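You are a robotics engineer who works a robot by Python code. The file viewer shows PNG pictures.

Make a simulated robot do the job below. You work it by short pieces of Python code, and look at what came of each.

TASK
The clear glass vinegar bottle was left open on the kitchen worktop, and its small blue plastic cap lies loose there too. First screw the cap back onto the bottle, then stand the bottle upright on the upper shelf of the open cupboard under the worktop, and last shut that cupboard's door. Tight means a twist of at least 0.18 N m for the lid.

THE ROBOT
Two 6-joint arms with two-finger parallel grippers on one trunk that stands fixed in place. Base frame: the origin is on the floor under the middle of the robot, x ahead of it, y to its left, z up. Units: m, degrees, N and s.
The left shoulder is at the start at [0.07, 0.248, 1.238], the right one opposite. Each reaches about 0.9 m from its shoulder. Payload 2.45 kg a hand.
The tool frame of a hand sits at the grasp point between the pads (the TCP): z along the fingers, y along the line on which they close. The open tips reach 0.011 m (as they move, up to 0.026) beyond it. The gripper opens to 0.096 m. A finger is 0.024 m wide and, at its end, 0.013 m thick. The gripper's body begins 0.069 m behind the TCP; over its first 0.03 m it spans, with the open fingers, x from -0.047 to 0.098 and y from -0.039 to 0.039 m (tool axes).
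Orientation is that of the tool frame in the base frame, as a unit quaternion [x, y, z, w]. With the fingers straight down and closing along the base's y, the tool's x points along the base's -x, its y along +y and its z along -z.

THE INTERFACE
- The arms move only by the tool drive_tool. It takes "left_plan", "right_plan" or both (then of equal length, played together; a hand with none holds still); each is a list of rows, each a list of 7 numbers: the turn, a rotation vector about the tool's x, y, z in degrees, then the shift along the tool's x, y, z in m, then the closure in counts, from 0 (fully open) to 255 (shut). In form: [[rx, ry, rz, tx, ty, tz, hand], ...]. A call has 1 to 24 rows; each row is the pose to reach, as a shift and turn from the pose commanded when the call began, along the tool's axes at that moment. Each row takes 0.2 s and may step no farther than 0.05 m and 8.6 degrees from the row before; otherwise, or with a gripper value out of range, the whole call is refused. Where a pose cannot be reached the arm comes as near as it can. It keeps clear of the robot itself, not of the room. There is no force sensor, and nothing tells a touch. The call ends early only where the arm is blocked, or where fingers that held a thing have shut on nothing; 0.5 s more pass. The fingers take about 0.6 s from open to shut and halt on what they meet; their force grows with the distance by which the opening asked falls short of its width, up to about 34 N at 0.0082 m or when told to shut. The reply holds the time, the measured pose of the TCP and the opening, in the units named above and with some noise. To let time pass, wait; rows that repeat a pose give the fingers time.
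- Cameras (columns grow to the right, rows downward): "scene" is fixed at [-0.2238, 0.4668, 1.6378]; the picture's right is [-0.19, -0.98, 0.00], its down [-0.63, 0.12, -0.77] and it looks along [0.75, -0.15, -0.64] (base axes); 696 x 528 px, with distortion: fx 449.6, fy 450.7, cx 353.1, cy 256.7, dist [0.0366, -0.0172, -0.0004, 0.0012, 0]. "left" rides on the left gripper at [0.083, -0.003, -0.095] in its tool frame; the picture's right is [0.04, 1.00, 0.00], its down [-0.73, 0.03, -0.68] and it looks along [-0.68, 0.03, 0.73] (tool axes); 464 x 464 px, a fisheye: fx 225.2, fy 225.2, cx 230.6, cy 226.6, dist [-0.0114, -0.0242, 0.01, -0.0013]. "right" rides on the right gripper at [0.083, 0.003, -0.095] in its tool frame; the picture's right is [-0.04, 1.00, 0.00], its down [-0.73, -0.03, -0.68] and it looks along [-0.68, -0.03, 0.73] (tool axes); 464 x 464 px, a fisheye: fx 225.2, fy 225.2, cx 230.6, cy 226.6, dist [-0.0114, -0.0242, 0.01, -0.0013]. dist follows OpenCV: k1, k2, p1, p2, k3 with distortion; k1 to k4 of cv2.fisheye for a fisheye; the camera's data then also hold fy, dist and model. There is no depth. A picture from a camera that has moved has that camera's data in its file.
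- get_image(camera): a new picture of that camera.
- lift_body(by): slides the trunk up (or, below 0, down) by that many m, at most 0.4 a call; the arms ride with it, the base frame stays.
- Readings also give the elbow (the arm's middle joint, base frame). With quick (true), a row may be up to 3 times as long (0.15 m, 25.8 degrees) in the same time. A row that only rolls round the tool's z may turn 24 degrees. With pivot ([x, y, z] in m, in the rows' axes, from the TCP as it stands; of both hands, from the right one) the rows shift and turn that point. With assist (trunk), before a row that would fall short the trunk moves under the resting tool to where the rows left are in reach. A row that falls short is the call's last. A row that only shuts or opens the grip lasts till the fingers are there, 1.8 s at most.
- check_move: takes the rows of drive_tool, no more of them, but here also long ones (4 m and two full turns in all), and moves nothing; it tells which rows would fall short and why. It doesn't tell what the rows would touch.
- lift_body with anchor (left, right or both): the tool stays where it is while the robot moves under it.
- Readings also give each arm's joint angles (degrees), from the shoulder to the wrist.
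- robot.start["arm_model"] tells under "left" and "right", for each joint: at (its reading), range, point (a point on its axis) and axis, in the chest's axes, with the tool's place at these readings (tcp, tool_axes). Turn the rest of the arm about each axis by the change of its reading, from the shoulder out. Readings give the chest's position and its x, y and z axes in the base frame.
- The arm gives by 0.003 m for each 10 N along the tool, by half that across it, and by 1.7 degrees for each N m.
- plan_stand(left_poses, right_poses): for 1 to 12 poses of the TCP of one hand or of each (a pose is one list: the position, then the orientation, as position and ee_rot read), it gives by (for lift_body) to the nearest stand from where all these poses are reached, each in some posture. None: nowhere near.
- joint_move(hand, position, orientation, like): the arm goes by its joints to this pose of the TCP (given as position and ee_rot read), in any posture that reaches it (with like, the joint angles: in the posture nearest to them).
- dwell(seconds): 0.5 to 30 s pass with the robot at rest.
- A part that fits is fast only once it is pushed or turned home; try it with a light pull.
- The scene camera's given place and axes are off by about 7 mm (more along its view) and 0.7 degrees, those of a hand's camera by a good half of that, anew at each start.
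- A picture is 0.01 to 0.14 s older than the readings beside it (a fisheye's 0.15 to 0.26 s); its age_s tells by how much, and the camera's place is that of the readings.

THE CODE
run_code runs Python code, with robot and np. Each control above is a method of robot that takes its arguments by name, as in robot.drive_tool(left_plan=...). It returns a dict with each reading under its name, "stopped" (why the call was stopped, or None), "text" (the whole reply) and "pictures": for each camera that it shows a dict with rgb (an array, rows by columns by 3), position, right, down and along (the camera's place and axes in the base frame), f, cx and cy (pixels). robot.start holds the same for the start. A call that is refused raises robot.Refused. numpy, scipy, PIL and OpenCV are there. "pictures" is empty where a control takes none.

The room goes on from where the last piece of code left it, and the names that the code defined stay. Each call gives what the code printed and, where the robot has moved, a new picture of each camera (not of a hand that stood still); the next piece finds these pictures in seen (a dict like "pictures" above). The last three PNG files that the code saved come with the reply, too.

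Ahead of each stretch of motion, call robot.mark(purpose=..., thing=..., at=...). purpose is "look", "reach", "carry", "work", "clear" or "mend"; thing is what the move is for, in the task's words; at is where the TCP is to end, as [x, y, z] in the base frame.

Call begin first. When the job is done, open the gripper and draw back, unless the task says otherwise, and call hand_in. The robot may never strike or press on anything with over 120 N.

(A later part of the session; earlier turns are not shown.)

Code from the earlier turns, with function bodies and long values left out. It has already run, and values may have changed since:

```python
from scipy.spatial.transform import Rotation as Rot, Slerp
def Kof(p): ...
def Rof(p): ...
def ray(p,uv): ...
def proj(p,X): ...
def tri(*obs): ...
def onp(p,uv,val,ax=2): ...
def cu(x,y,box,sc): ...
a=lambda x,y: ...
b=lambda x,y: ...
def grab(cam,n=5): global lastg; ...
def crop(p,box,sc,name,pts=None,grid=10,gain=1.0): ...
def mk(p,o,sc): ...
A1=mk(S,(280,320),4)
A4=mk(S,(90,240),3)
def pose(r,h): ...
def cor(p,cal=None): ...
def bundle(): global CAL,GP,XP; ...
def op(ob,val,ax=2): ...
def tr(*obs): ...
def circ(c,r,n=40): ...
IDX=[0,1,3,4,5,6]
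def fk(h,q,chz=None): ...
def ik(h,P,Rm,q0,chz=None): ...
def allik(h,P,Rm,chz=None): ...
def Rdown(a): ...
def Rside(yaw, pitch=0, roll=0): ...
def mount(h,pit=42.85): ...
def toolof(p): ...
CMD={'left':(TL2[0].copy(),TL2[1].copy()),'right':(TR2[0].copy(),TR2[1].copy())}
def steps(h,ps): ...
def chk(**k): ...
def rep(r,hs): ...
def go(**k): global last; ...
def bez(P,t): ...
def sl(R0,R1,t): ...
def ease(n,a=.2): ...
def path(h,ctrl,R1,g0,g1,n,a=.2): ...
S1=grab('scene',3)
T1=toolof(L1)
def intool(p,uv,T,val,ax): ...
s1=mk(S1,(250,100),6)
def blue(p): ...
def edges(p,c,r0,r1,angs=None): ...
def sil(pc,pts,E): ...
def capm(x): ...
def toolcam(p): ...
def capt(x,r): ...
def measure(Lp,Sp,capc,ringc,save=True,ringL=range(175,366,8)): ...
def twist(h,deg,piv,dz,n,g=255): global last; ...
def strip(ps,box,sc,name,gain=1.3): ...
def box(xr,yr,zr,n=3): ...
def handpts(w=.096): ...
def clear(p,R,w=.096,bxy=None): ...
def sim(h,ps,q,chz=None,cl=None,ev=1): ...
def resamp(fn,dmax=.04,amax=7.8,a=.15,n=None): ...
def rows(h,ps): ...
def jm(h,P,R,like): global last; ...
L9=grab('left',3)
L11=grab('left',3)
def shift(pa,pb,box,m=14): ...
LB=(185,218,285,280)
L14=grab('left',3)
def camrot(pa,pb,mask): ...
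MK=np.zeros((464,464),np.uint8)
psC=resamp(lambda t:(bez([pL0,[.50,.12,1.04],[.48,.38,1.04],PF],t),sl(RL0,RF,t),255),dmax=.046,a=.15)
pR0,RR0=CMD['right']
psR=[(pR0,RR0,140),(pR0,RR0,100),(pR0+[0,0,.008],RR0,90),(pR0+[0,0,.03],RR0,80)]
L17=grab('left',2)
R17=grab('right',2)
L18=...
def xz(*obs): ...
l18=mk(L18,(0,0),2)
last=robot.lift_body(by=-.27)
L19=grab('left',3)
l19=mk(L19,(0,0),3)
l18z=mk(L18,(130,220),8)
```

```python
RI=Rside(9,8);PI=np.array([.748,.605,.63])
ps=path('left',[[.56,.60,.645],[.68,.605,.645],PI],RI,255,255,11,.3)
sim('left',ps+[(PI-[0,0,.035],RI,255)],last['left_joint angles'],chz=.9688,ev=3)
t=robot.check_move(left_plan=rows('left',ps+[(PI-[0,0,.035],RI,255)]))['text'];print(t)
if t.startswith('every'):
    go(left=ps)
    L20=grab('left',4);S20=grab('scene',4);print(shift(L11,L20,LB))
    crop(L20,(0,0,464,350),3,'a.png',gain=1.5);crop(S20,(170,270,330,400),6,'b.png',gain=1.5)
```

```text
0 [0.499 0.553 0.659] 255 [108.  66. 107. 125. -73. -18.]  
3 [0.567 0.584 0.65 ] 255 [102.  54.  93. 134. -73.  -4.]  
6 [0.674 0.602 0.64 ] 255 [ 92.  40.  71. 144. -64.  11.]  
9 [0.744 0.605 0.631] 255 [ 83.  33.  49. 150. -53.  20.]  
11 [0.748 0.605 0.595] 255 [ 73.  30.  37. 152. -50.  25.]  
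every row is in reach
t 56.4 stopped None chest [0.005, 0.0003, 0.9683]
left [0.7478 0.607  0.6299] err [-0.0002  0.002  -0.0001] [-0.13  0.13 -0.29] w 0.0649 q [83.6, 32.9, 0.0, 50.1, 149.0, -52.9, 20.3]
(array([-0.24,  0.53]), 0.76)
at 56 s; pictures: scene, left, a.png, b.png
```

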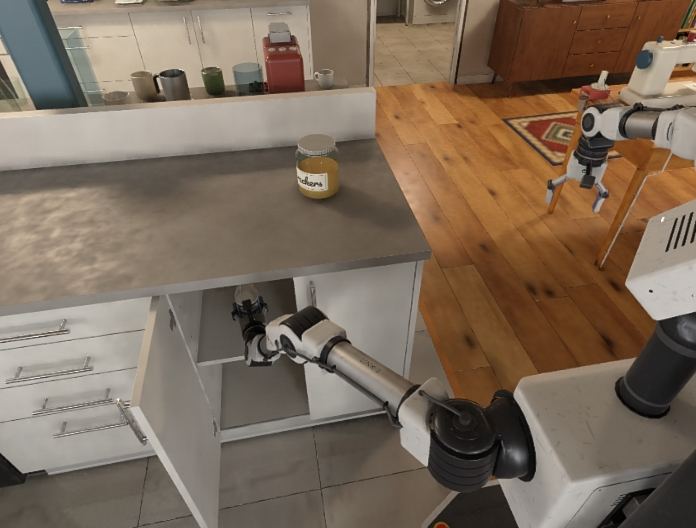

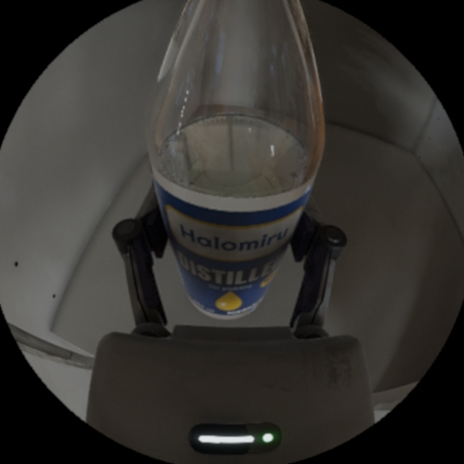

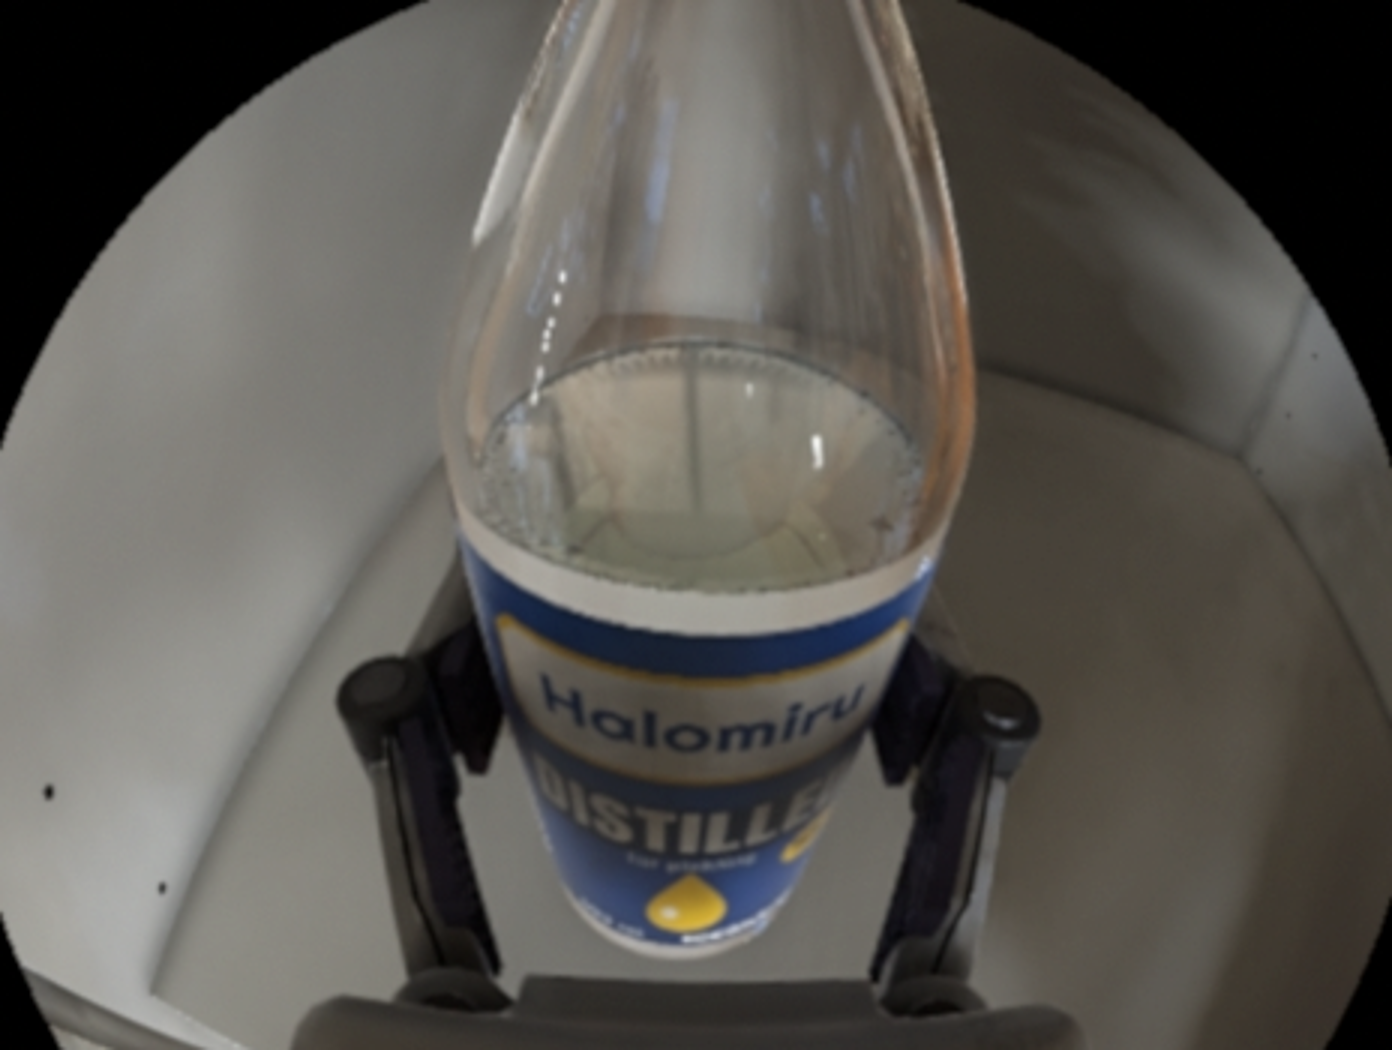

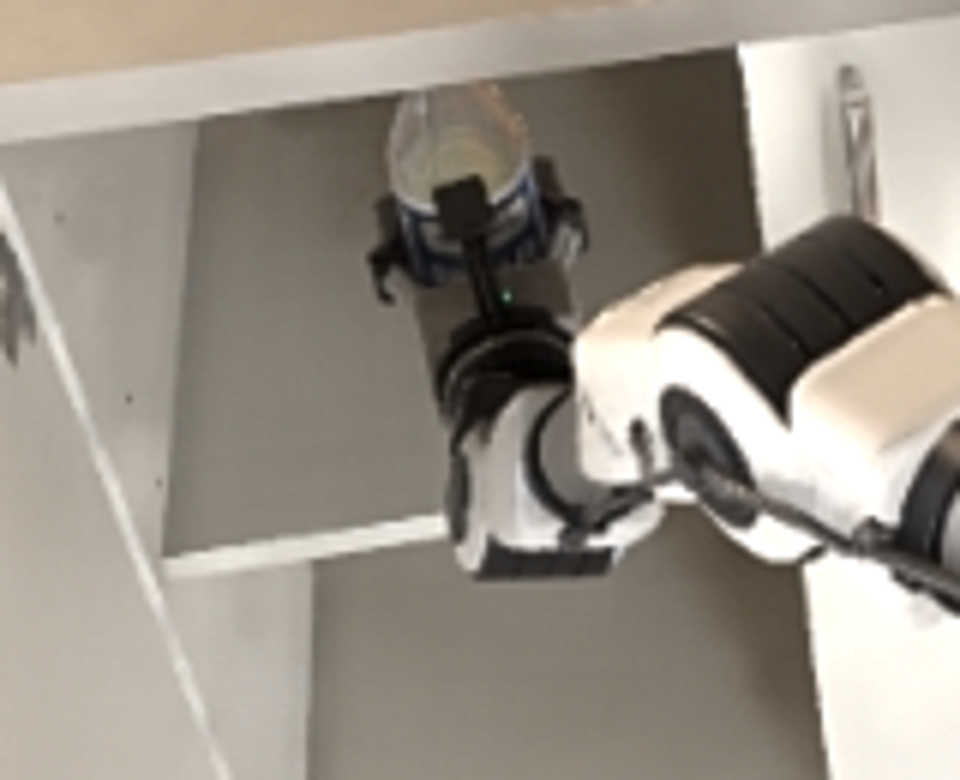

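```python
l20=mk(L20,(0,0),3)
c1=tr(l19(311,563),l20(151,992));c2=tr(l19(311,563),l20(151,992),A4(322,369));print(c1,c2,xz(l20(151,992),A4(322,369)))
print(tr(l19(301,414),l20(49,792)),tr(l19(331,507),l20(162,888)))
zs=(c1[0][2]+c2[0][2])/2;print(zs)
if .512<zs<.53:
    PD=np.array([PI[0],PI[1],zs+.086-.001])
    go(left=path('left',[PD],RI,255,255,5,.4))
    L21=grab('left',4);S21=grab('scene',4);print(shift(L20,L21,LB),toolof(L21)[0],toolof(L20)[0]);print('scene shift',shift(S20,S21,(234,296,268,330)))
    print('expected',proj(cor(S21),PD)-proj(cor(S21),PI))
    strip([L20,L21],(140,150,320,340),3,'a.png',1.8)
```

```text
(array([0.6562, 0.7709, 0.526 ]), array([0.0004, 0.0004])) (array([0.6548, 0.7709, 0.5241]), array([0.0022, 0.0021, 0.0041])) (array([0.6555, 0.5168]), array([-0., -0.]))
(array([0.6925, 0.7721, 0.6016]), array([0.0003, 0.0003])) (array([0.6927, 0.7725, 0.5376]), array([0.0006, 0.0006]))
0.5250446309397183
t 57.7 stopped None chest [0.0051, 0.0003, 0.9683]
left [0.7479 0.6067 0.609 ] err [-0.0001  0.0017 -0.001 ] [-0.13  0.13 -0.29] w 0.0649 q [78.7, 31.8, 0.0, 44.4, 150.2, -52.1, 22.6]
(array([ 0., -0.]), 0.99) [0.7478 0.6053 0.6113] [0.7481 0.6044 0.6312]
scene shift (array([1.05, 4.78]), 0.89)
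expected [[1.0283 4.493 ]]
at 58 s; pictures: scene, left, a.png
```

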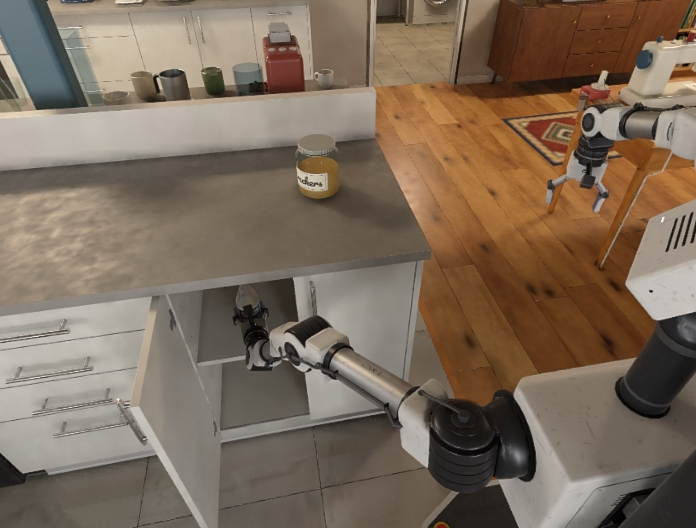

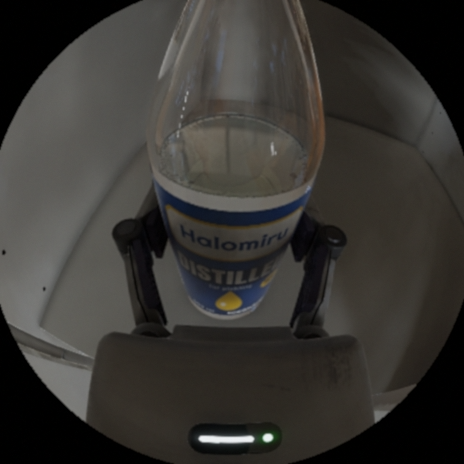

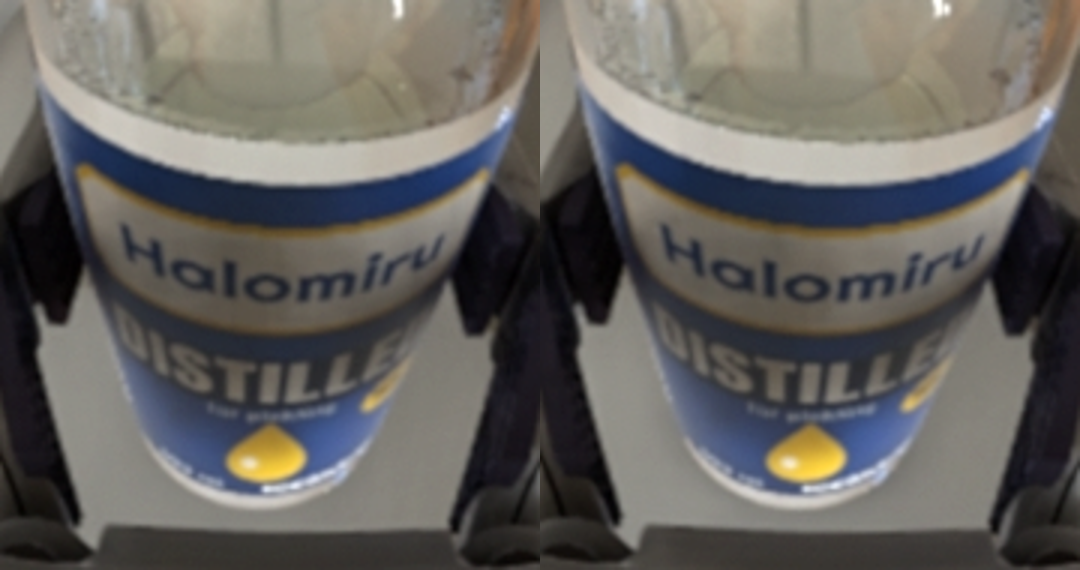

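```python
go(left=[(PD-[0,0,d],RI,255) for d in (.003,.0055,.007)])
L22=grab('left',4);S22=grab('scene',4);print(shift(L21,L22,LB),toolof(L22)[0]);print('scene shift',shift(S21,S22,(235,300,269,334)))
print('expected',proj(cor(S21),PD-[0,0,.007])-proj(cor(S21),PD))
print('corner shift',shift(L20,L21,(42,322,62,340)),shift(L21,L22,(32,316,52,334)))
strip([L21,L22],(140,150,320,340),3,'a.png',1.8)
```

```text
t 58.5 stopped None chest [0.0041, 0.0013, 0.9687]
left [0.7488 0.6073 0.6066] err [0.0008 0.0023 0.0036] [-0.13  0.04 -0.29] w 0.0649 q [77.2, 31.4, 0.0, 42.2, 150.4, -51.5, 23.5]
(array([0.03, 0.08]), 0.99) [0.7479 0.6064 0.6079]
scene shift (array([0.11, 0.6 ]), 0.96)
expected [[0.3559 1.5557]]
corner shift (array([-10.82,  -4.77]), 0.98) (array([-2.13, -0.91]), 0.99)
at 59 s; pictures: scene, a.png
```

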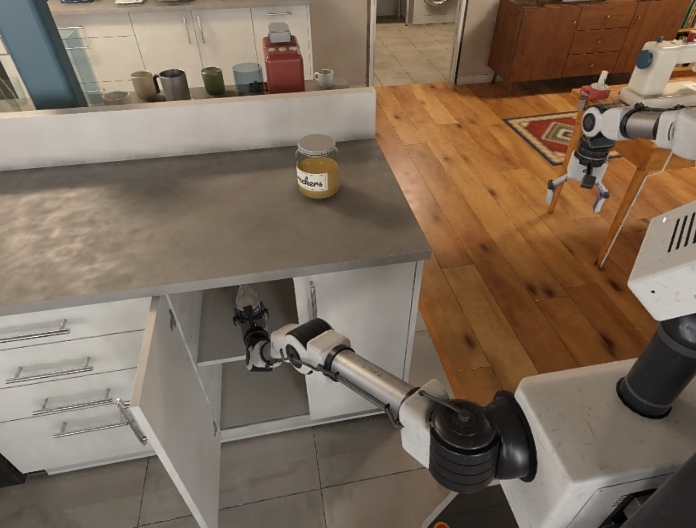

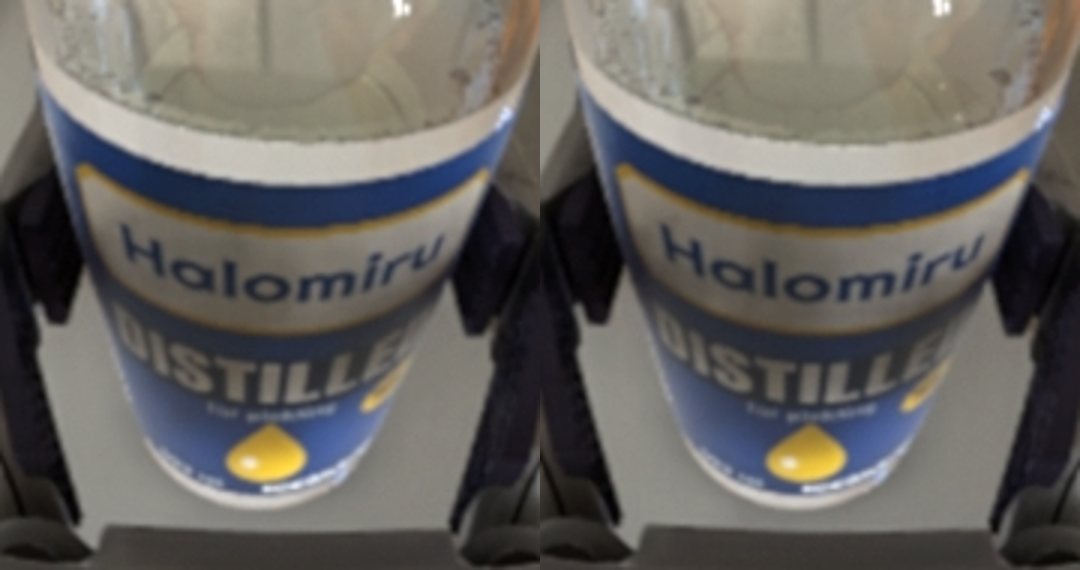

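```python
p0,R0=CMD['left'];PO=np.array([.52,.585,.66]);RO=Rside(3,12)
robot.mark(purpose='clear',thing='vinegar bottle',at=PO.tolist())
p1=p0+[0,0,.002]
ps=[(p1,R0,60),(p1,R0,0)]+[(bez([p1,p1-R0[:,2]*.1,p1-R0[:,2]*.19,PO],t),sl(R0,RO,(t-.4)/.6),0) for t in ease(9,.35)]
sim('left',ps,last['left_joint angles'],chz=.9688,ev=3);print(steps('left',ps))
go(left=ps)
L23=grab('left',4);S23=grab('scene',4)
crop(L23,(0,0,464,350),3,'a.png',gain=1.5);crop(S23,(90,270,330,460),5,'b.png',gain=1.3)
```

```text
0 [0.748 0.605 0.605] 60 [ 76.  31.  41. 151. -51.  24.]  
3 [0.717 0.6   0.61 ] 0 [ 82.  33.  55. 151. -58.  18.]  
6 [0.594 0.584 0.632] 0 [ 97.  48.  88. 139. -72.   1.]  
9 [0.524 0.584 0.658] 0 [112.  67. 100. 122. -62. -12.]  
10 [0.52  0.585 0.66 ] 0 [113.  69. 101. 120. -60. -13.]  
(np.float64(0.04581525779026407), np.float64(2.0516511661474057))
t 61.9 stopped None chest [0.003, 0.0019, 0.9683]
left [0.5193 0.5856 0.6613] err [-0.0007  0.0006  0.0013] [-0.07  0.02  0.19] w 0.096 q [114.8, 71.0, 0.0, 101.4, 119.6, -58.5, -13.9]
at 62 s; pictures: scene, left, a.png, b.png
```

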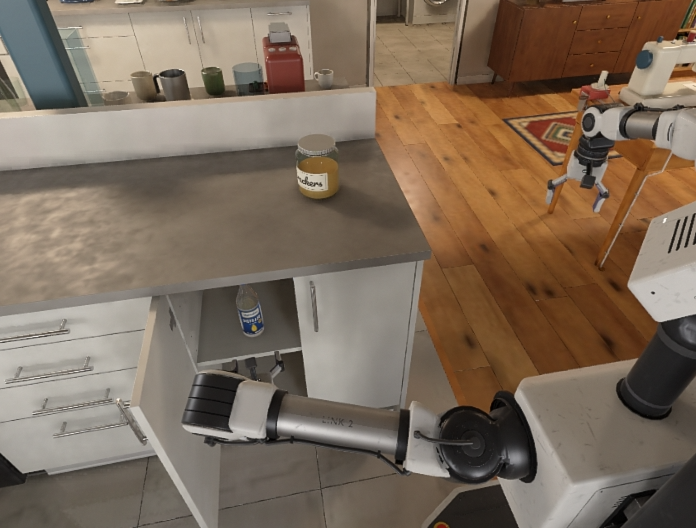

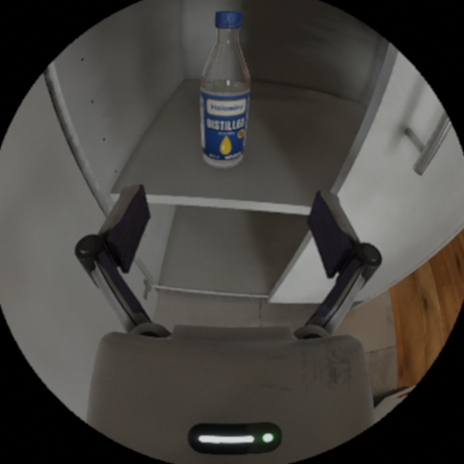

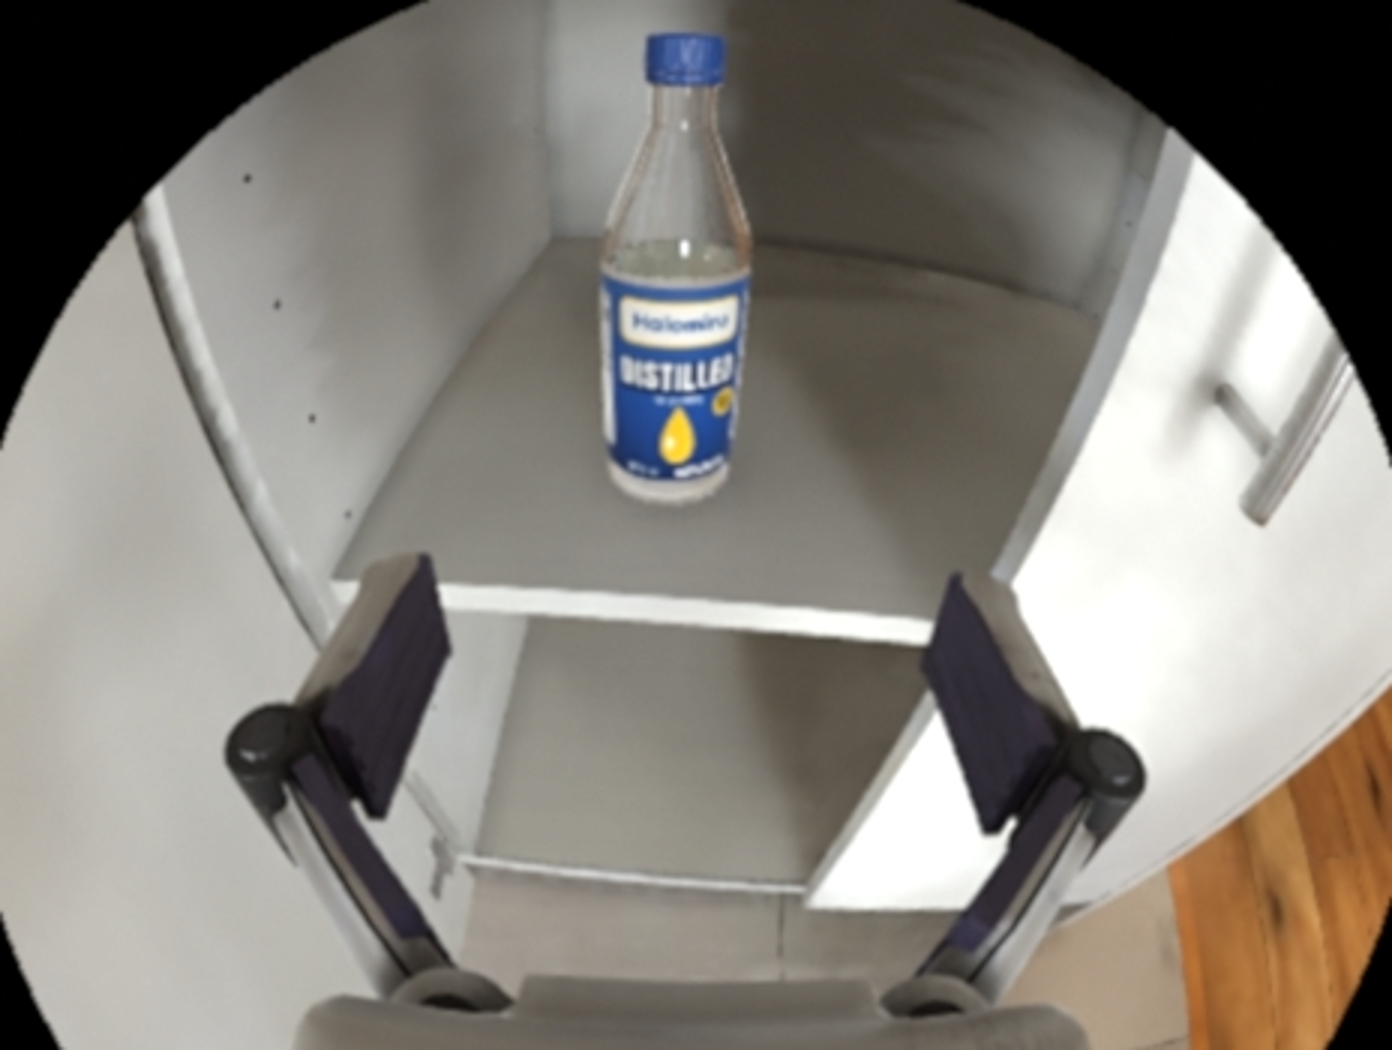

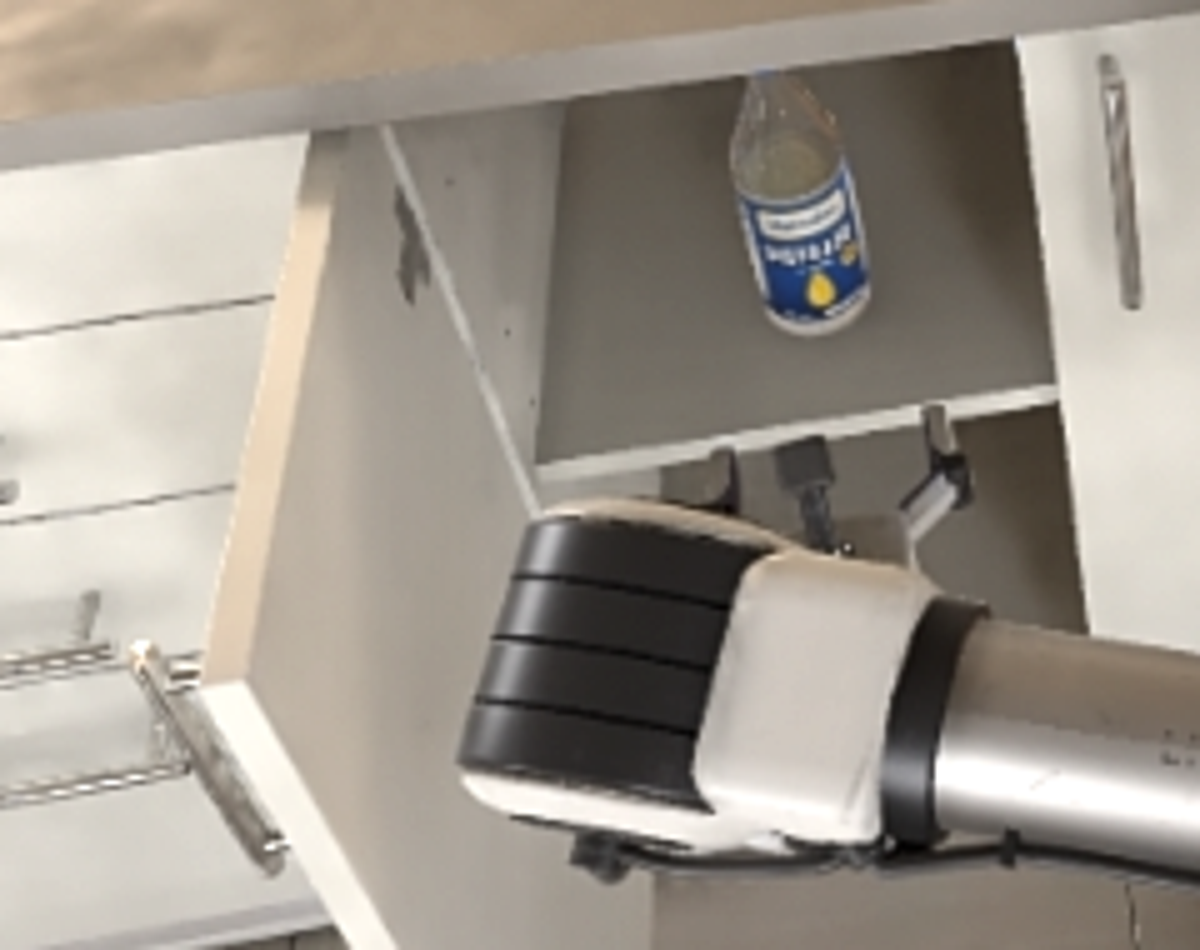

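```python
l9=mk(L9,(100,20),4);s23=mk(S23,(90,270),5);l23=mk(L23,(0,0),3)
print('free top outer corner',tr(l9(712,1009),s23(199,686)),'hinge-end',op(l9(411,960),.868),op(s23(308,132),.868))
print('handle',op(s23(143,650),.842),'closed door face',tr(l19(1120,349),l23(1224,392)),tr(l23(804,908),A1(123,400)))
HG=np.array([.616,.784])
def closedpts():
    return np.vstack([box((-.012,.012),(-.013,.013),(-.012,.026),4),box((-.014,.014),(-.023,.023),(-.03,-.012)),box((-.012,.012),(-.034,.034),(-.069,-.06)),
      box((-.025,.025),(-.039,.039),(-.15,-.069),5),box((-.047,-.025),(-.018,.018),(-.11,-.069)),box((.06,.103),(-.018,.018),(-.125,-.075),4),box((-.05,.05),(-.05,.05),(-.25,-.15))])
CP=closedpts();NT=64
def dbox(X,lo,hi): return np.linalg.norm(np.maximum(np.maximum(np.array(lo)-X,X-np.array(hi)),0),axis=1).min()
def doorax(ph):
    a=np.radians(ph);return np.array([-np.cos(a),-np.sin(a),0]),np.array([-np.sin(a),np.cos(a),0])
def dclear(p,R,ph):
    X=p+CP@R.T;u,n=doorax(ph);D=np.stack([(X-[*HG,0])@u,(X-[*HG,0])@n,X[:,2]],1)
    return np.array([dbox(D[:NT],[0,-.01,.15],[.32,.007,.87]),dbox(D[NT:],[0,-.01,.15],[.32,.007,.87]),dbox(D,[.268,0,.67],[.283,.046,.845]),dbox(X,[.578,.12,.872],[1.2,2,.907])]).round(3)
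def doorpose(ph,gap=0):
    R=Rside(np.interp(ph,[0,90],[-6,4]),np.interp(ph,[0,30,65,90],[55,36,18,12]))
    u,n=doorax(ph);tip=np.array([*HG,np.interp(ph,[0,25,90],[.842,.835,.79])])+u*.185
    p=tip-R[:,2]*.026;m=((p+CP[:NT]@R.T-[*HG,0])@n).min()
    return p+n*(.007+gap-m),R,255
q=np.array([114,71,0,101,120,-58,-14.])
for ph in range(90,-1,-10):
    p,R,_=doorpose(ph);q,e=ik('left',p,R,q,1.258);print(ph,p.round(3),q.round()[IDX],round(e,3),dclear(p,R,ph))
p,R,_=doorpose(0,.012)
for dz in (0,.07):
    q,e=ik('left',p+[0,0,dz],R,q,1.258);print(q.round()[IDX],round(e,3),dclear(p+[0,0,dz],R,0))
```

```text
free top outer corner (array([0.2933, 0.781 , 0.8802]), array([0.0058, 0.0058])) hinge-end [0.5333 0.7941 0.868 ] [0.5933 0.7919 0.868 ]
handle [0.3443 0.8266 0.842 ] closed door face (array([0.6218, 0.4192, 0.6921]), array([0.0002, 0.0002])) (array([0.6296, 0.4615, 0.1311]), array([0.0026, 0.0026]))
90 [0.58  0.597 0.795] [ 71.  38.  63. 145. -75.  17.] 0.0 [0.    0.036 0.057 0.049]
80 [0.546 0.603 0.803] [ 74.  43.  71. 139. -76.  13.] 0.0 [0.    0.033 0.049 0.062]
70 [0.514 0.615 0.811] [ 77.  48.  75. 132. -76.  11.] 0.0 [0.    0.03  0.037 0.067]
60 [0.484 0.632 0.82 ] [ 82.  55.  79. 123. -71.  10.] 0.0 [0.    0.025 0.026 0.082]
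50 [0.459 0.655 0.829] [ 88.  62.  80. 113. -62.  10.] 0.0 [0.    0.019 0.016 0.1  ]
40 [0.439 0.682 0.838] [ 95.  70.  79. 100. -51.  14.] 0.0 [0.    0.013 0.011 0.117]
30 [0.424 0.711 0.847] [103.  76.  75.  84. -41.  23.] 0.0 [0.    0.008 0.018 0.129]
20 [0.415 0.743 0.854] [108.  78.  69.  63. -34.  41.] 0.0 [0.    0.003 0.021 0.137]
10 [0.413 0.775 0.859] [104.  75.  60.  50. -37.  57.] 0.0 [0.    0.    0.035 0.14 ]
0 [0.416 0.807 0.863] [ 94.  69.  47.  46. -44.  70.] 0.0 [0.    0.    0.048 0.138]
[ 87.  68.  41.  51. -49.  71.] 0.0 [0.012 0.006 0.048 0.138]
[125.  81.  52.   0. -41.  94.] 0.0 [0.038 0.065 0.094 0.136]
at 62 s; pictures: none, as the robot has not moved
```

```python
def doorpose(ph,gap=0):
    R=Rside(np.interp(ph,[0,90],[-8,4]),np.interp(ph,[0,30,65,90],[64,44,22,14]))
    u,n=doorax(ph);tip=np.array([*HG,np.interp(ph,[0,25,90],[.844,.836,.795])])+u*.175
    p=tip-R[:,2]*.026;m=((p+CP[:NT]@R.T-[*HG,0])@n).min()
    return p+n*(.007+gap-m),R,255
UP=.32;chz=.9683+UP
pS=CMD['left'][0]+[0,0,UP];RS=CMD['left'][1];pE,RE,_=doorpose(0,.012)
psD=resamp(lambda t:(bez([pS,[.48,.68,.96],[.44,.80,.96],pE+[0,.008,.08],pE],t),sl(RS,RE,t*1.4),round(255*min(1,t*2))),dmax=.035,a=.2)
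q=np.array(last['left_joint angles'])
for p,R,g in psD:
    q,e=ik('left',p,R,q,chz);print(p.round(3),g,q.round()[IDX],round(e,3),dclear(p,R,0))
for ph in range(0,91,10):
    p,R,_=doorpose(ph);q,e=ik('left',p,R,q,chz);print(ph,p.round(3),q.round()[IDX],round(e,3),dclear(p,R,ph))
```

```text
[0.517 0.592 0.979] 9 [115.  72. 100. 119. -56. -13.] 0.0 [0.191 0.169 0.192 0.066]
[0.509 0.611 0.975] 35 [123.  79.  98. 113. -43. -14.] 0.0 [0.172 0.156 0.18  0.068]
[0.497 0.643 0.97 ] 76 [134.  90.  93.  99. -24. -10.] 0.007 [0.142 0.14  0.167 0.075]
[0.484 0.675 0.966] 118 [135.  90.  85.  73. -18.  17.] 0.016 [0.113 0.118 0.154 0.085]
[0.473 0.707 0.962] 162 [138.  90.  78.  27. -17.  61.] 0.018 [0.086 0.098 0.138 0.092]
[0.461 0.74  0.958] 211 [141.  90.  71.  -9. -22.  95.] 0.011 [0.065 0.086 0.13  0.099]
[0.45  0.769 0.951] 255 [136.  86.  66. -13. -28. 101.] 0.0 [0.054 0.081 0.13  0.106]
[0.442 0.792 0.942] 255 [117.  74.  56.  11. -36.  90.] 0.0 [0.044 0.074 0.118 0.112]
[0.435 0.809 0.928] 255 [102.  68.  45.  20. -45.  90.] 0.0 [0.03  0.063 0.102 0.119]
[0.43  0.82  0.896] 255 [ 84.  64.  34.  39. -52.  85.] 0.0 [0.015 0.032 0.083 0.124]
[0.43  0.82  0.875] 255 [ 74.  61.  27.  48. -55.  84.] 0.0 [0.013 0.012 0.07  0.118]
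[0.43  0.819 0.867] 255 [ 71.  60.  25.  51. -55.  84.] 0.0 [0.012 0.008 0.064 0.113]
0 [0.43  0.807 0.867] [ 80.  62.  35.  46. -50.  81.] 0.0 [0.    0.002 0.064 0.113]
10 [0.426 0.777 0.863] [ 91.  66.  52.  51. -40.  67.] 0.0 [0.    0.003 0.05  0.128]
20 [0.427 0.747 0.858] [ 96.  69.  62.  64. -36.  50.] 0.0 [0.    0.005 0.036 0.127]
30 [0.435 0.717 0.851] [ 95.  68.  69.  82. -39.  33.] 0.0 [0.    0.006 0.027 0.12 ]
40 [0.448 0.689 0.842] [ 90.  64.  73.  99. -48.  21.] 0.0 [0.    0.012 0.021 0.108]
50 [0.466 0.663 0.834] [ 84.  59.  74. 112. -58.  16.] 0.0 [0.    0.018 0.024 0.093]
60 [0.489 0.641 0.825] [ 78.  52.  73. 123. -67.  15.] 0.0 [0.    0.024 0.033 0.076]
70 [0.517 0.624 0.817] [ 73.  46.  69. 132. -72.  16.] 0.0 [0.    0.029 0.044 0.062]
80 [0.548 0.613 0.809] [ 70.  41.  64. 139. -73.  18.] 0.0 [0.    0.033 0.055 0.057]
90 [0.58  0.607 0.801] [ 66.  37.  56. 146. -71.  20.] 0.0 [0.    0.036 0.067 0.046]
at 62 s; pictures: none, as the robot has not moved
```

```python
UP=.30;chz=.9683+UP
pS=CMD['left'][0]+[0,0,UP]
psD=resamp(lambda t:(bez([pS,[.535,.58,.915],[.525,.67,.925],[.50,.80,.95],pE+[.015,.012,.075],pE],t),sl(RS,RE,t*1.6),round(255*min(1,t*2))),dmax=.03,amax=6,a=.2)
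q=np.array(last['left_joint angles'])
for p,R,g in psD:
    q,e=ik('left',p,R,q,chz);print(p.round(3),g,q.round()[IDX],round(e,3),dclear(p,R,0))
for ph in range(0,91,15):
    p,R,_=doorpose(ph);q,e=ik('left',p,R,q,chz);print(ph,p.round(3),q.round()[IDX],round(e,3),dclear(p,R,ph))
print('rise clearance',min(dbox(CMD['left'][0]+[0,0,z]+handpts()@RS.T,[.578,.12,.872],[1.2,2,.907]) for z in np.linspace(0,UP,15)))
```

```text
[0.521 0.585 0.958] 6 [114.  69. 101. 120. -58. -13.] 0.0 [0.189 0.164 0.185 0.047]
[0.523 0.586 0.951] 22 [114.  69. 100. 121. -55. -13.] 0.0 [0.185 0.162 0.184 0.042]
[0.525 0.591 0.943] 50 [116.  70.  99. 120. -48. -13.] 0.0 [0.177 0.157 0.18  0.036]
[0.526 0.605 0.936] 86 [119.  72.  96. 117. -37. -11.] 0.0 [0.162 0.148 0.173 0.033]
[0.525 0.624 0.932] 121 [123.  74.  93. 111. -26.  -7.] 0.0 [0.142 0.135 0.166 0.033]
[0.522 0.648 0.931] 157 [126.  75.  88.  94. -16.   8.] 0.0 [0.118 0.117 0.163 0.033]
[0.516 0.675 0.931] 192 [128.  75.  82.  53. -12.  49.] 0.0 [0.093 0.096 0.158 0.037]
[0.509 0.703 0.932] 228 [126.  73.  75.  19. -16.  84.] 0.0 [0.068 0.078 0.148 0.044]
[0.501 0.73  0.933] 255 [122.  70.  68.   8. -24.  96.] 0.0 [0.047 0.068 0.144 0.053]
[0.491 0.756 0.933] 255 [116.  67.  59.   7. -33. 101.] 0.0 [0.035 0.067 0.145 0.063]
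[0.479 0.78  0.931] 255 [110.  65.  50.  11. -41.  99.] 0.0 [0.033 0.066 0.14  0.076]
[0.463 0.804 0.924] 255 [102.  65.  43.  19. -46.  94.] 0.0 [0.025 0.058 0.124 0.092]
[0.445 0.819 0.906] 255 [ 93.  65.  36.  29. -51.  89.] 0.0 [0.016 0.041 0.1   0.109]
[0.435 0.821 0.885] 255 [ 86.  64.  34.  37. -52.  86.] 0.0 [0.014 0.022 0.08  0.12 ]
[0.431 0.82  0.872] 255 [ 82.  63.  33.  41. -52.  84.] 0.0 [0.013 0.011 0.069 0.115]
[0.43  0.819 0.867] 255 [ 81.  63.  32.  42. -52.  84.] 0.0 [0.012 0.008 0.064 0.113]
0 [0.43  0.807 0.867] [ 88.  64.  40.  37. -47.  83.] 0.0 [0.    0.002 0.064 0.113]
15 [0.426 0.762 0.86 ] [103.  72.  61.  45. -33.  64.] 0.0 [0.    0.002 0.043 0.128]
30 [0.435 0.717 0.851] [104.  73.  72.  73. -33.  35.] 0.0 [0.    0.006 0.027 0.12 ]
45 [0.456 0.676 0.838] [ 94.  66.  77. 101. -48.  16.] 0.0 [0.    0.015 0.02  0.101]
60 [0.489 0.641 0.825] [ 83.  55.  77. 120. -64.  12.] 0.0 [0.    0.024 0.033 0.076]
75 [0.532 0.618 0.813] [ 77.  46.  72. 133. -72.  14.] 0.0 [0.    0.031 0.05  0.059]
90 [0.58  0.607 0.801] [ 70.  39.  61. 143. -72.  18.] 0.0 [0.    0.036 0.067 0.046]
rise clearance 0.04151877173421781
at 62 s; pictures: none, as the robot has not moved
```

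```python
robot.mark(purpose='reach',thing='cupboard door',at=pE.tolist())
last=robot.lift_body(by=UP)
for h in CMD: CMD[h]=(CMD[h][0]+[0,0,UP],CMD[h][1])
rep(last,['left'])
psD=resamp(lambda t:(bez([pS,[.53,.56,.915],[.53,.66,.92],[.50,.80,.95],pE+[.015,.012,.075],pE],t),Rot.from_euler('z',-14*np.sin(np.pi*min(1,1.25*t)),degrees=True).as_matrix()@sl(RS,RE,t*1.6),round(255*min(1,t*2))),dmax=.03,amax=6,a=.2)
q=np.array(last['left_joint angles'])
for p,R,g in psD:
    q,e=ik('left',p,R,q,chz);print(p.round(3),g,q.round()[IDX],round(e,3),dclear(p,R,0))
chk(left=psD+[doorpose(ph) for ph in (10,25,40,55,70,90)])
```

```text
t 66.3 stopped None chest [0.0042, 0.0017, 1.2663]
left [0.5197 0.5865 0.9602] err [-0.0003  0.0015  0.0002] [-0.07  0.02  0.19] w 0.096 q [115.4, 71.5, 0.0, 101.6, 119.4, -58.0, -14.3]
[0.52  0.584 0.958] 4 [114.  70. 101. 120. -59. -13.] 0.0 [0.19  0.164 0.185 0.048]
[0.521 0.582 0.954] 15 [114.  70. 100. 118. -56. -12.] 0.0 [0.19  0.162 0.183 0.045]
[0.523 0.582 0.947] 33 [115.  70.  99. 115. -51. -10.] 0.0 [0.189 0.157 0.179 0.04 ]
[0.524 0.586 0.94 ] 60 [117.  71.  96. 108. -43.  -6.] 0.0 [0.183 0.147 0.172 0.035]
[0.525 0.596 0.935] 87 [119.  72.  93.  99. -36.   1.] 0.0 [0.173 0.137 0.164 0.033]
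[0.524 0.611 0.931] 117 [121.  73.  88.  85. -30.  14.] 0.0 [0.157 0.127 0.157 0.031]
[0.522 0.631 0.93 ] 147 [121.  72.  83.  66. -26.  31.] 0.0 [0.138 0.119 0.155 0.031]
[0.519 0.655 0.929] 180 [121.  71.  77.  47. -27.  50.] 0.0 [0.114 0.104 0.159 0.033]
[0.513 0.683 0.93 ] 213 [119.  70.  71.  32. -30.  65.] 0.0 [0.088 0.087 0.151 0.038]
[0.506 0.711 0.931] 247 [117.  68.  64.  23. -35.  76.] 0.0 [0.063 0.072 0.146 0.045]
[0.497 0.738 0.932] 255 [113.  66.  57.  17. -40.  83.] 0.0 [0.042 0.066 0.144 0.055]
[0.487 0.762 0.932] 255 [108.  64.  49.  14. -45.  90.] 0.0 [0.033 0.066 0.144 0.066]
[0.474 0.787 0.929] 255 [104.  64.  44.  18. -48.  91.] 0.0 [0.03  0.063 0.135 0.079]
[0.458 0.808 0.92 ] 255 [ 99.  65.  40.  22. -48.  92.] 0.0 [0.021 0.054 0.118 0.096]
[0.442 0.82  0.901] 255 [ 91.  64.  36.  31. -51.  88.] 0.0 [0.016 0.036 0.095 0.112]
[0.434 0.821 0.883] 255 [ 85.  64.  33.  38. -52.  86.] 0.0 [0.014 0.02  0.077 0.121]
[0.431 0.82  0.871] 255 [ 82.  63.  32.  41. -52.  84.] 0.0 [0.013 0.01  0.068 0.115]
[0.43  0.819 0.867] 255 [ 81.  63.  32.  42. -52.  84.] 0.0 [0.012 0.008 0.064 0.113]
left 24 steps (np.float64(0.06700099442792141), np.float64(10.197540915399983))
every row is in reach
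at 66 s; pictures: scene, right, left
```

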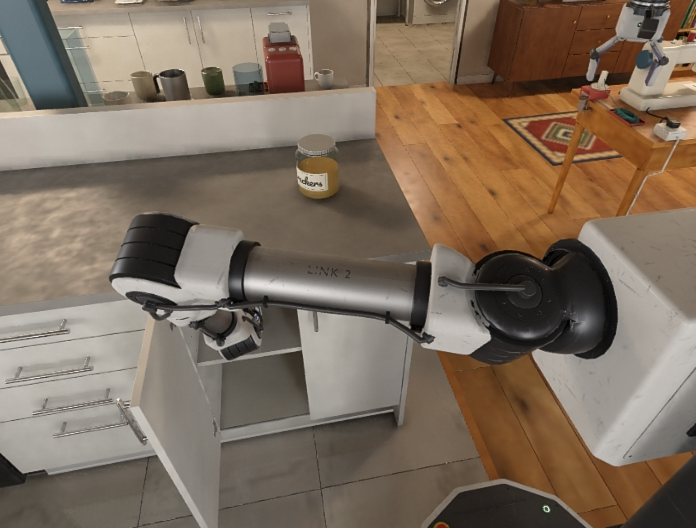

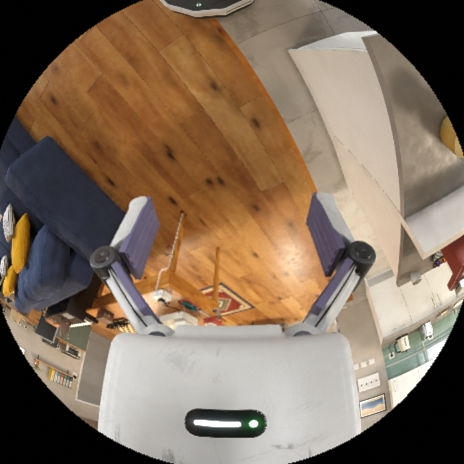

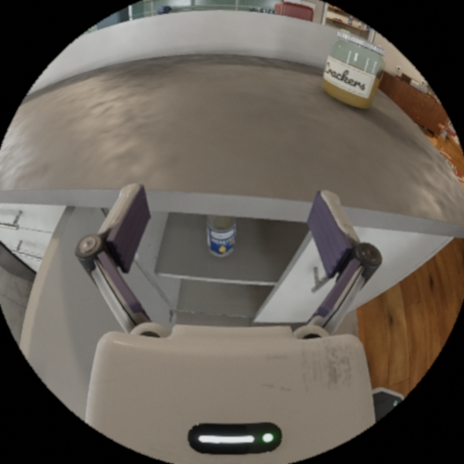

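```python
L24=grab('left',3);print('door top edge',op((L24,(33,290)),.87),op((L24,(28,290)),.87),op((L24,(52,240)),.87))
go(left=psD)
L25=grab('left',3);S25=grab('scene',3)
crop(L25,(60,60,400,350),3,'a.png',gain=1.2);crop(S25,(40,200,260,460),4,'b.png')
```

```text
door top edge [0.474  0.7945 0.87  ] [0.4716 0.8038 0.87  ] [0.5394 0.7931 0.87  ]
t 71.0 stopped None chest [0.0045, 0.0021, 1.2663]
left [0.4314 0.8195 0.8687] err [0.0017 0.0005 0.0013] [-0.05  0.16  0.1 ] w 0.0 q [85.1, 63.9, 0.0, 35.4, 39.0, -50.4, 83.6]
at 71 s; pictures: scene, left, a.png, b.png
```

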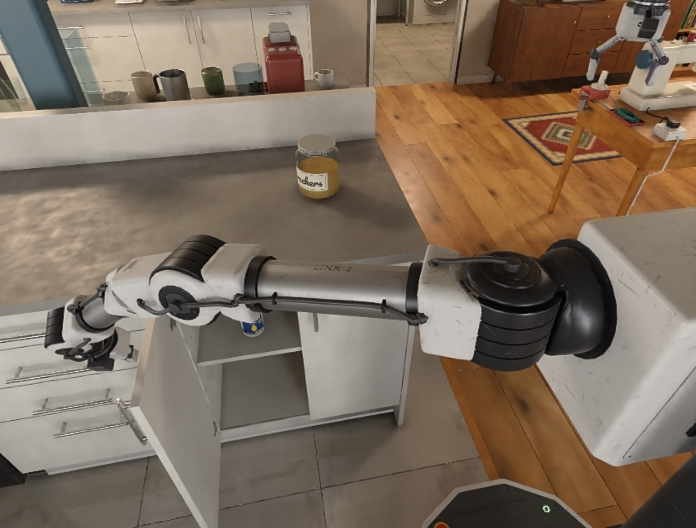

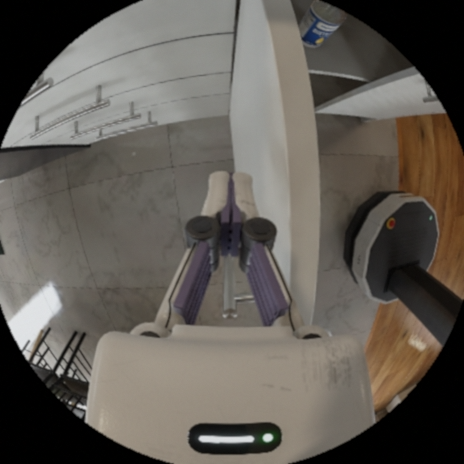

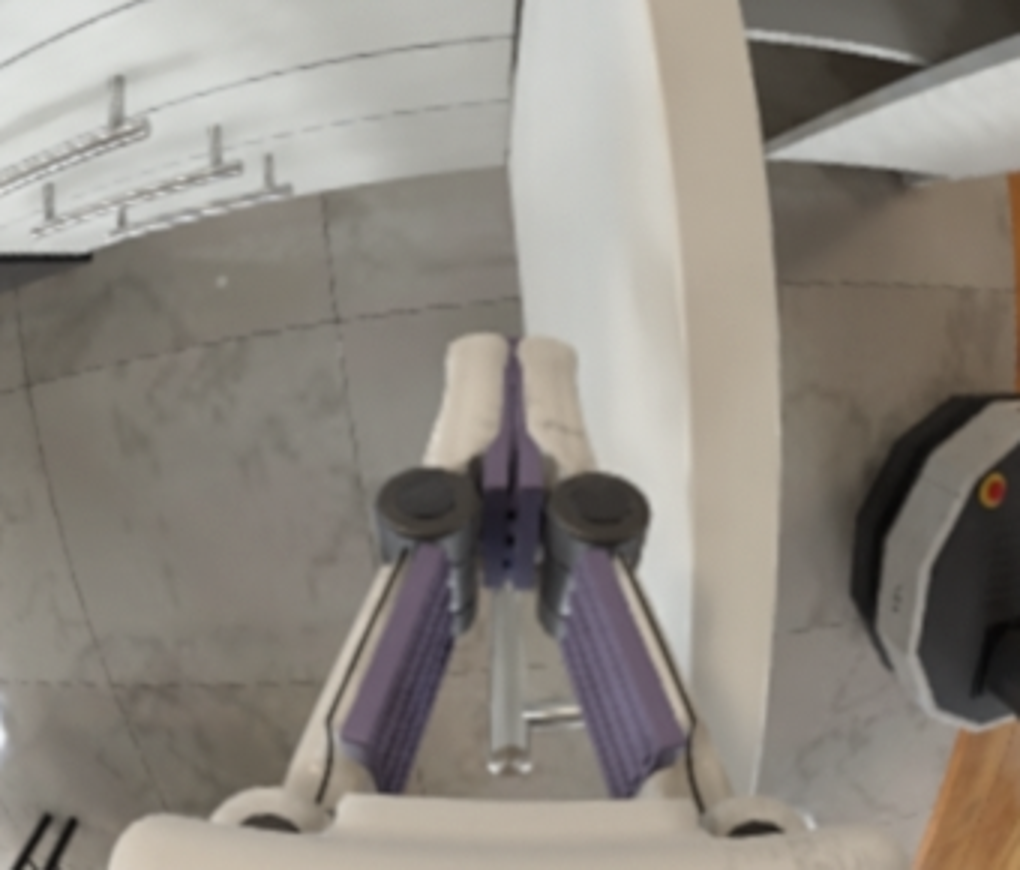

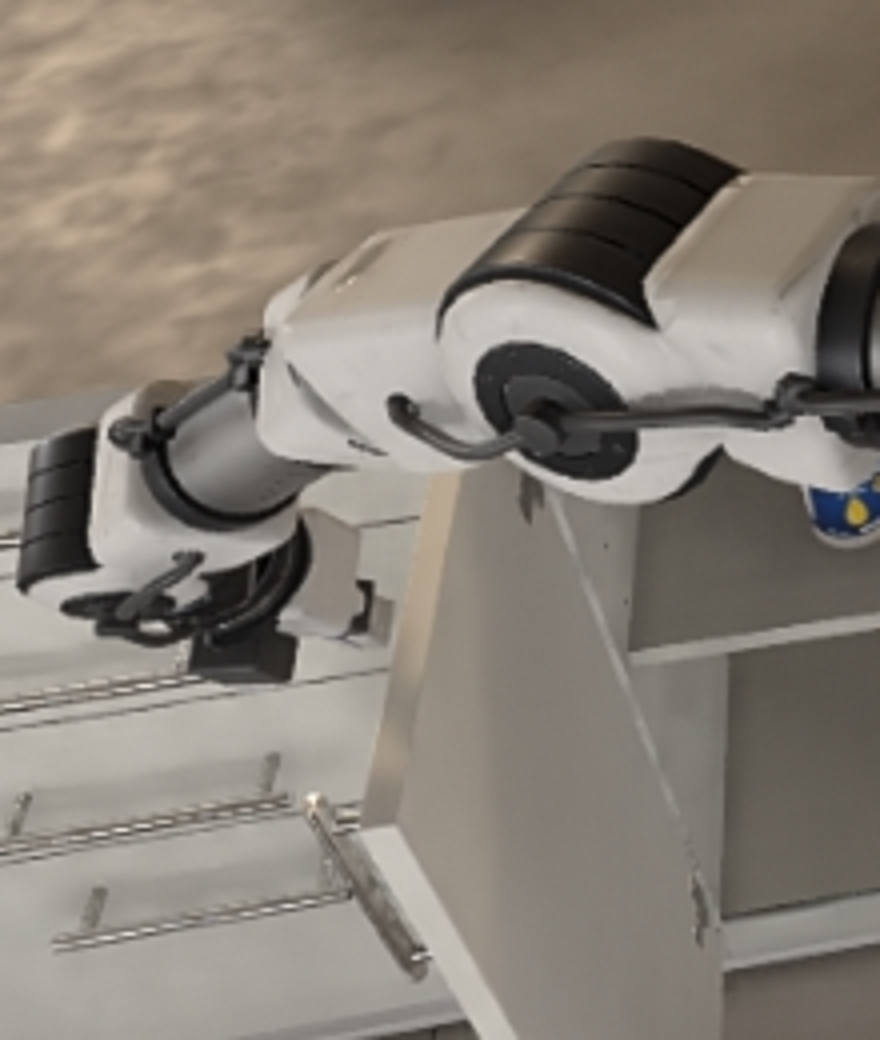

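```python
T25=toolof(L25);s25=mk(S25,(40,200),4);l25=mk(L25,(60,60),3)
print([op(l25(*uv),.87) for uv in ((650,10),(686,300),(692,650),(779,400))],'handle top',tr(l25(511,766),s25(315,803)))
def trit(*obs):
    A=np.zeros((3,3));b=np.zeros(3)
    for (p,uv),T in obs:
        o,d=ray(cor(p),uv);o=T[1].T@(o-T[0]);d=T[1].T@d;M=np.eye(3)-np.outer(d,d);A+=M;b+=M@o
    return np.linalg.solve(A,b)
print('box centre',trit((s25(243,650),T25),(s1(238,470),T1)))
crop(S25,(40,290,160,400),8,'a.png',proj(cor(S25),T25[0]+box((-.047,-.025),(-.018,.018),(-.11,-.069),2)@T25[1].T),gain=1.4)
crop(S1,(265,130,345,245),8,'b.png',proj(cor(S1),T1[0]+box((-.047,-.025),(-.018,.018),(-.11,-.069),2)@T1[1].T),gain=1.4)
```

```text
[array([0.51  , 0.7867, 0.87  ]), array([0.4565, 0.7866, 0.87  ]), array([0.3902, 0.7872, 0.87  ]), array([0.4381, 0.7701, 0.87  ])] handle top (array([0.3428, 0.8267, 0.8414]), array([0.0005, 0.0005]))
box centre [-0.0301 -0.0041 -0.0895]
at 71 s; pictures: a.png, b.png
```

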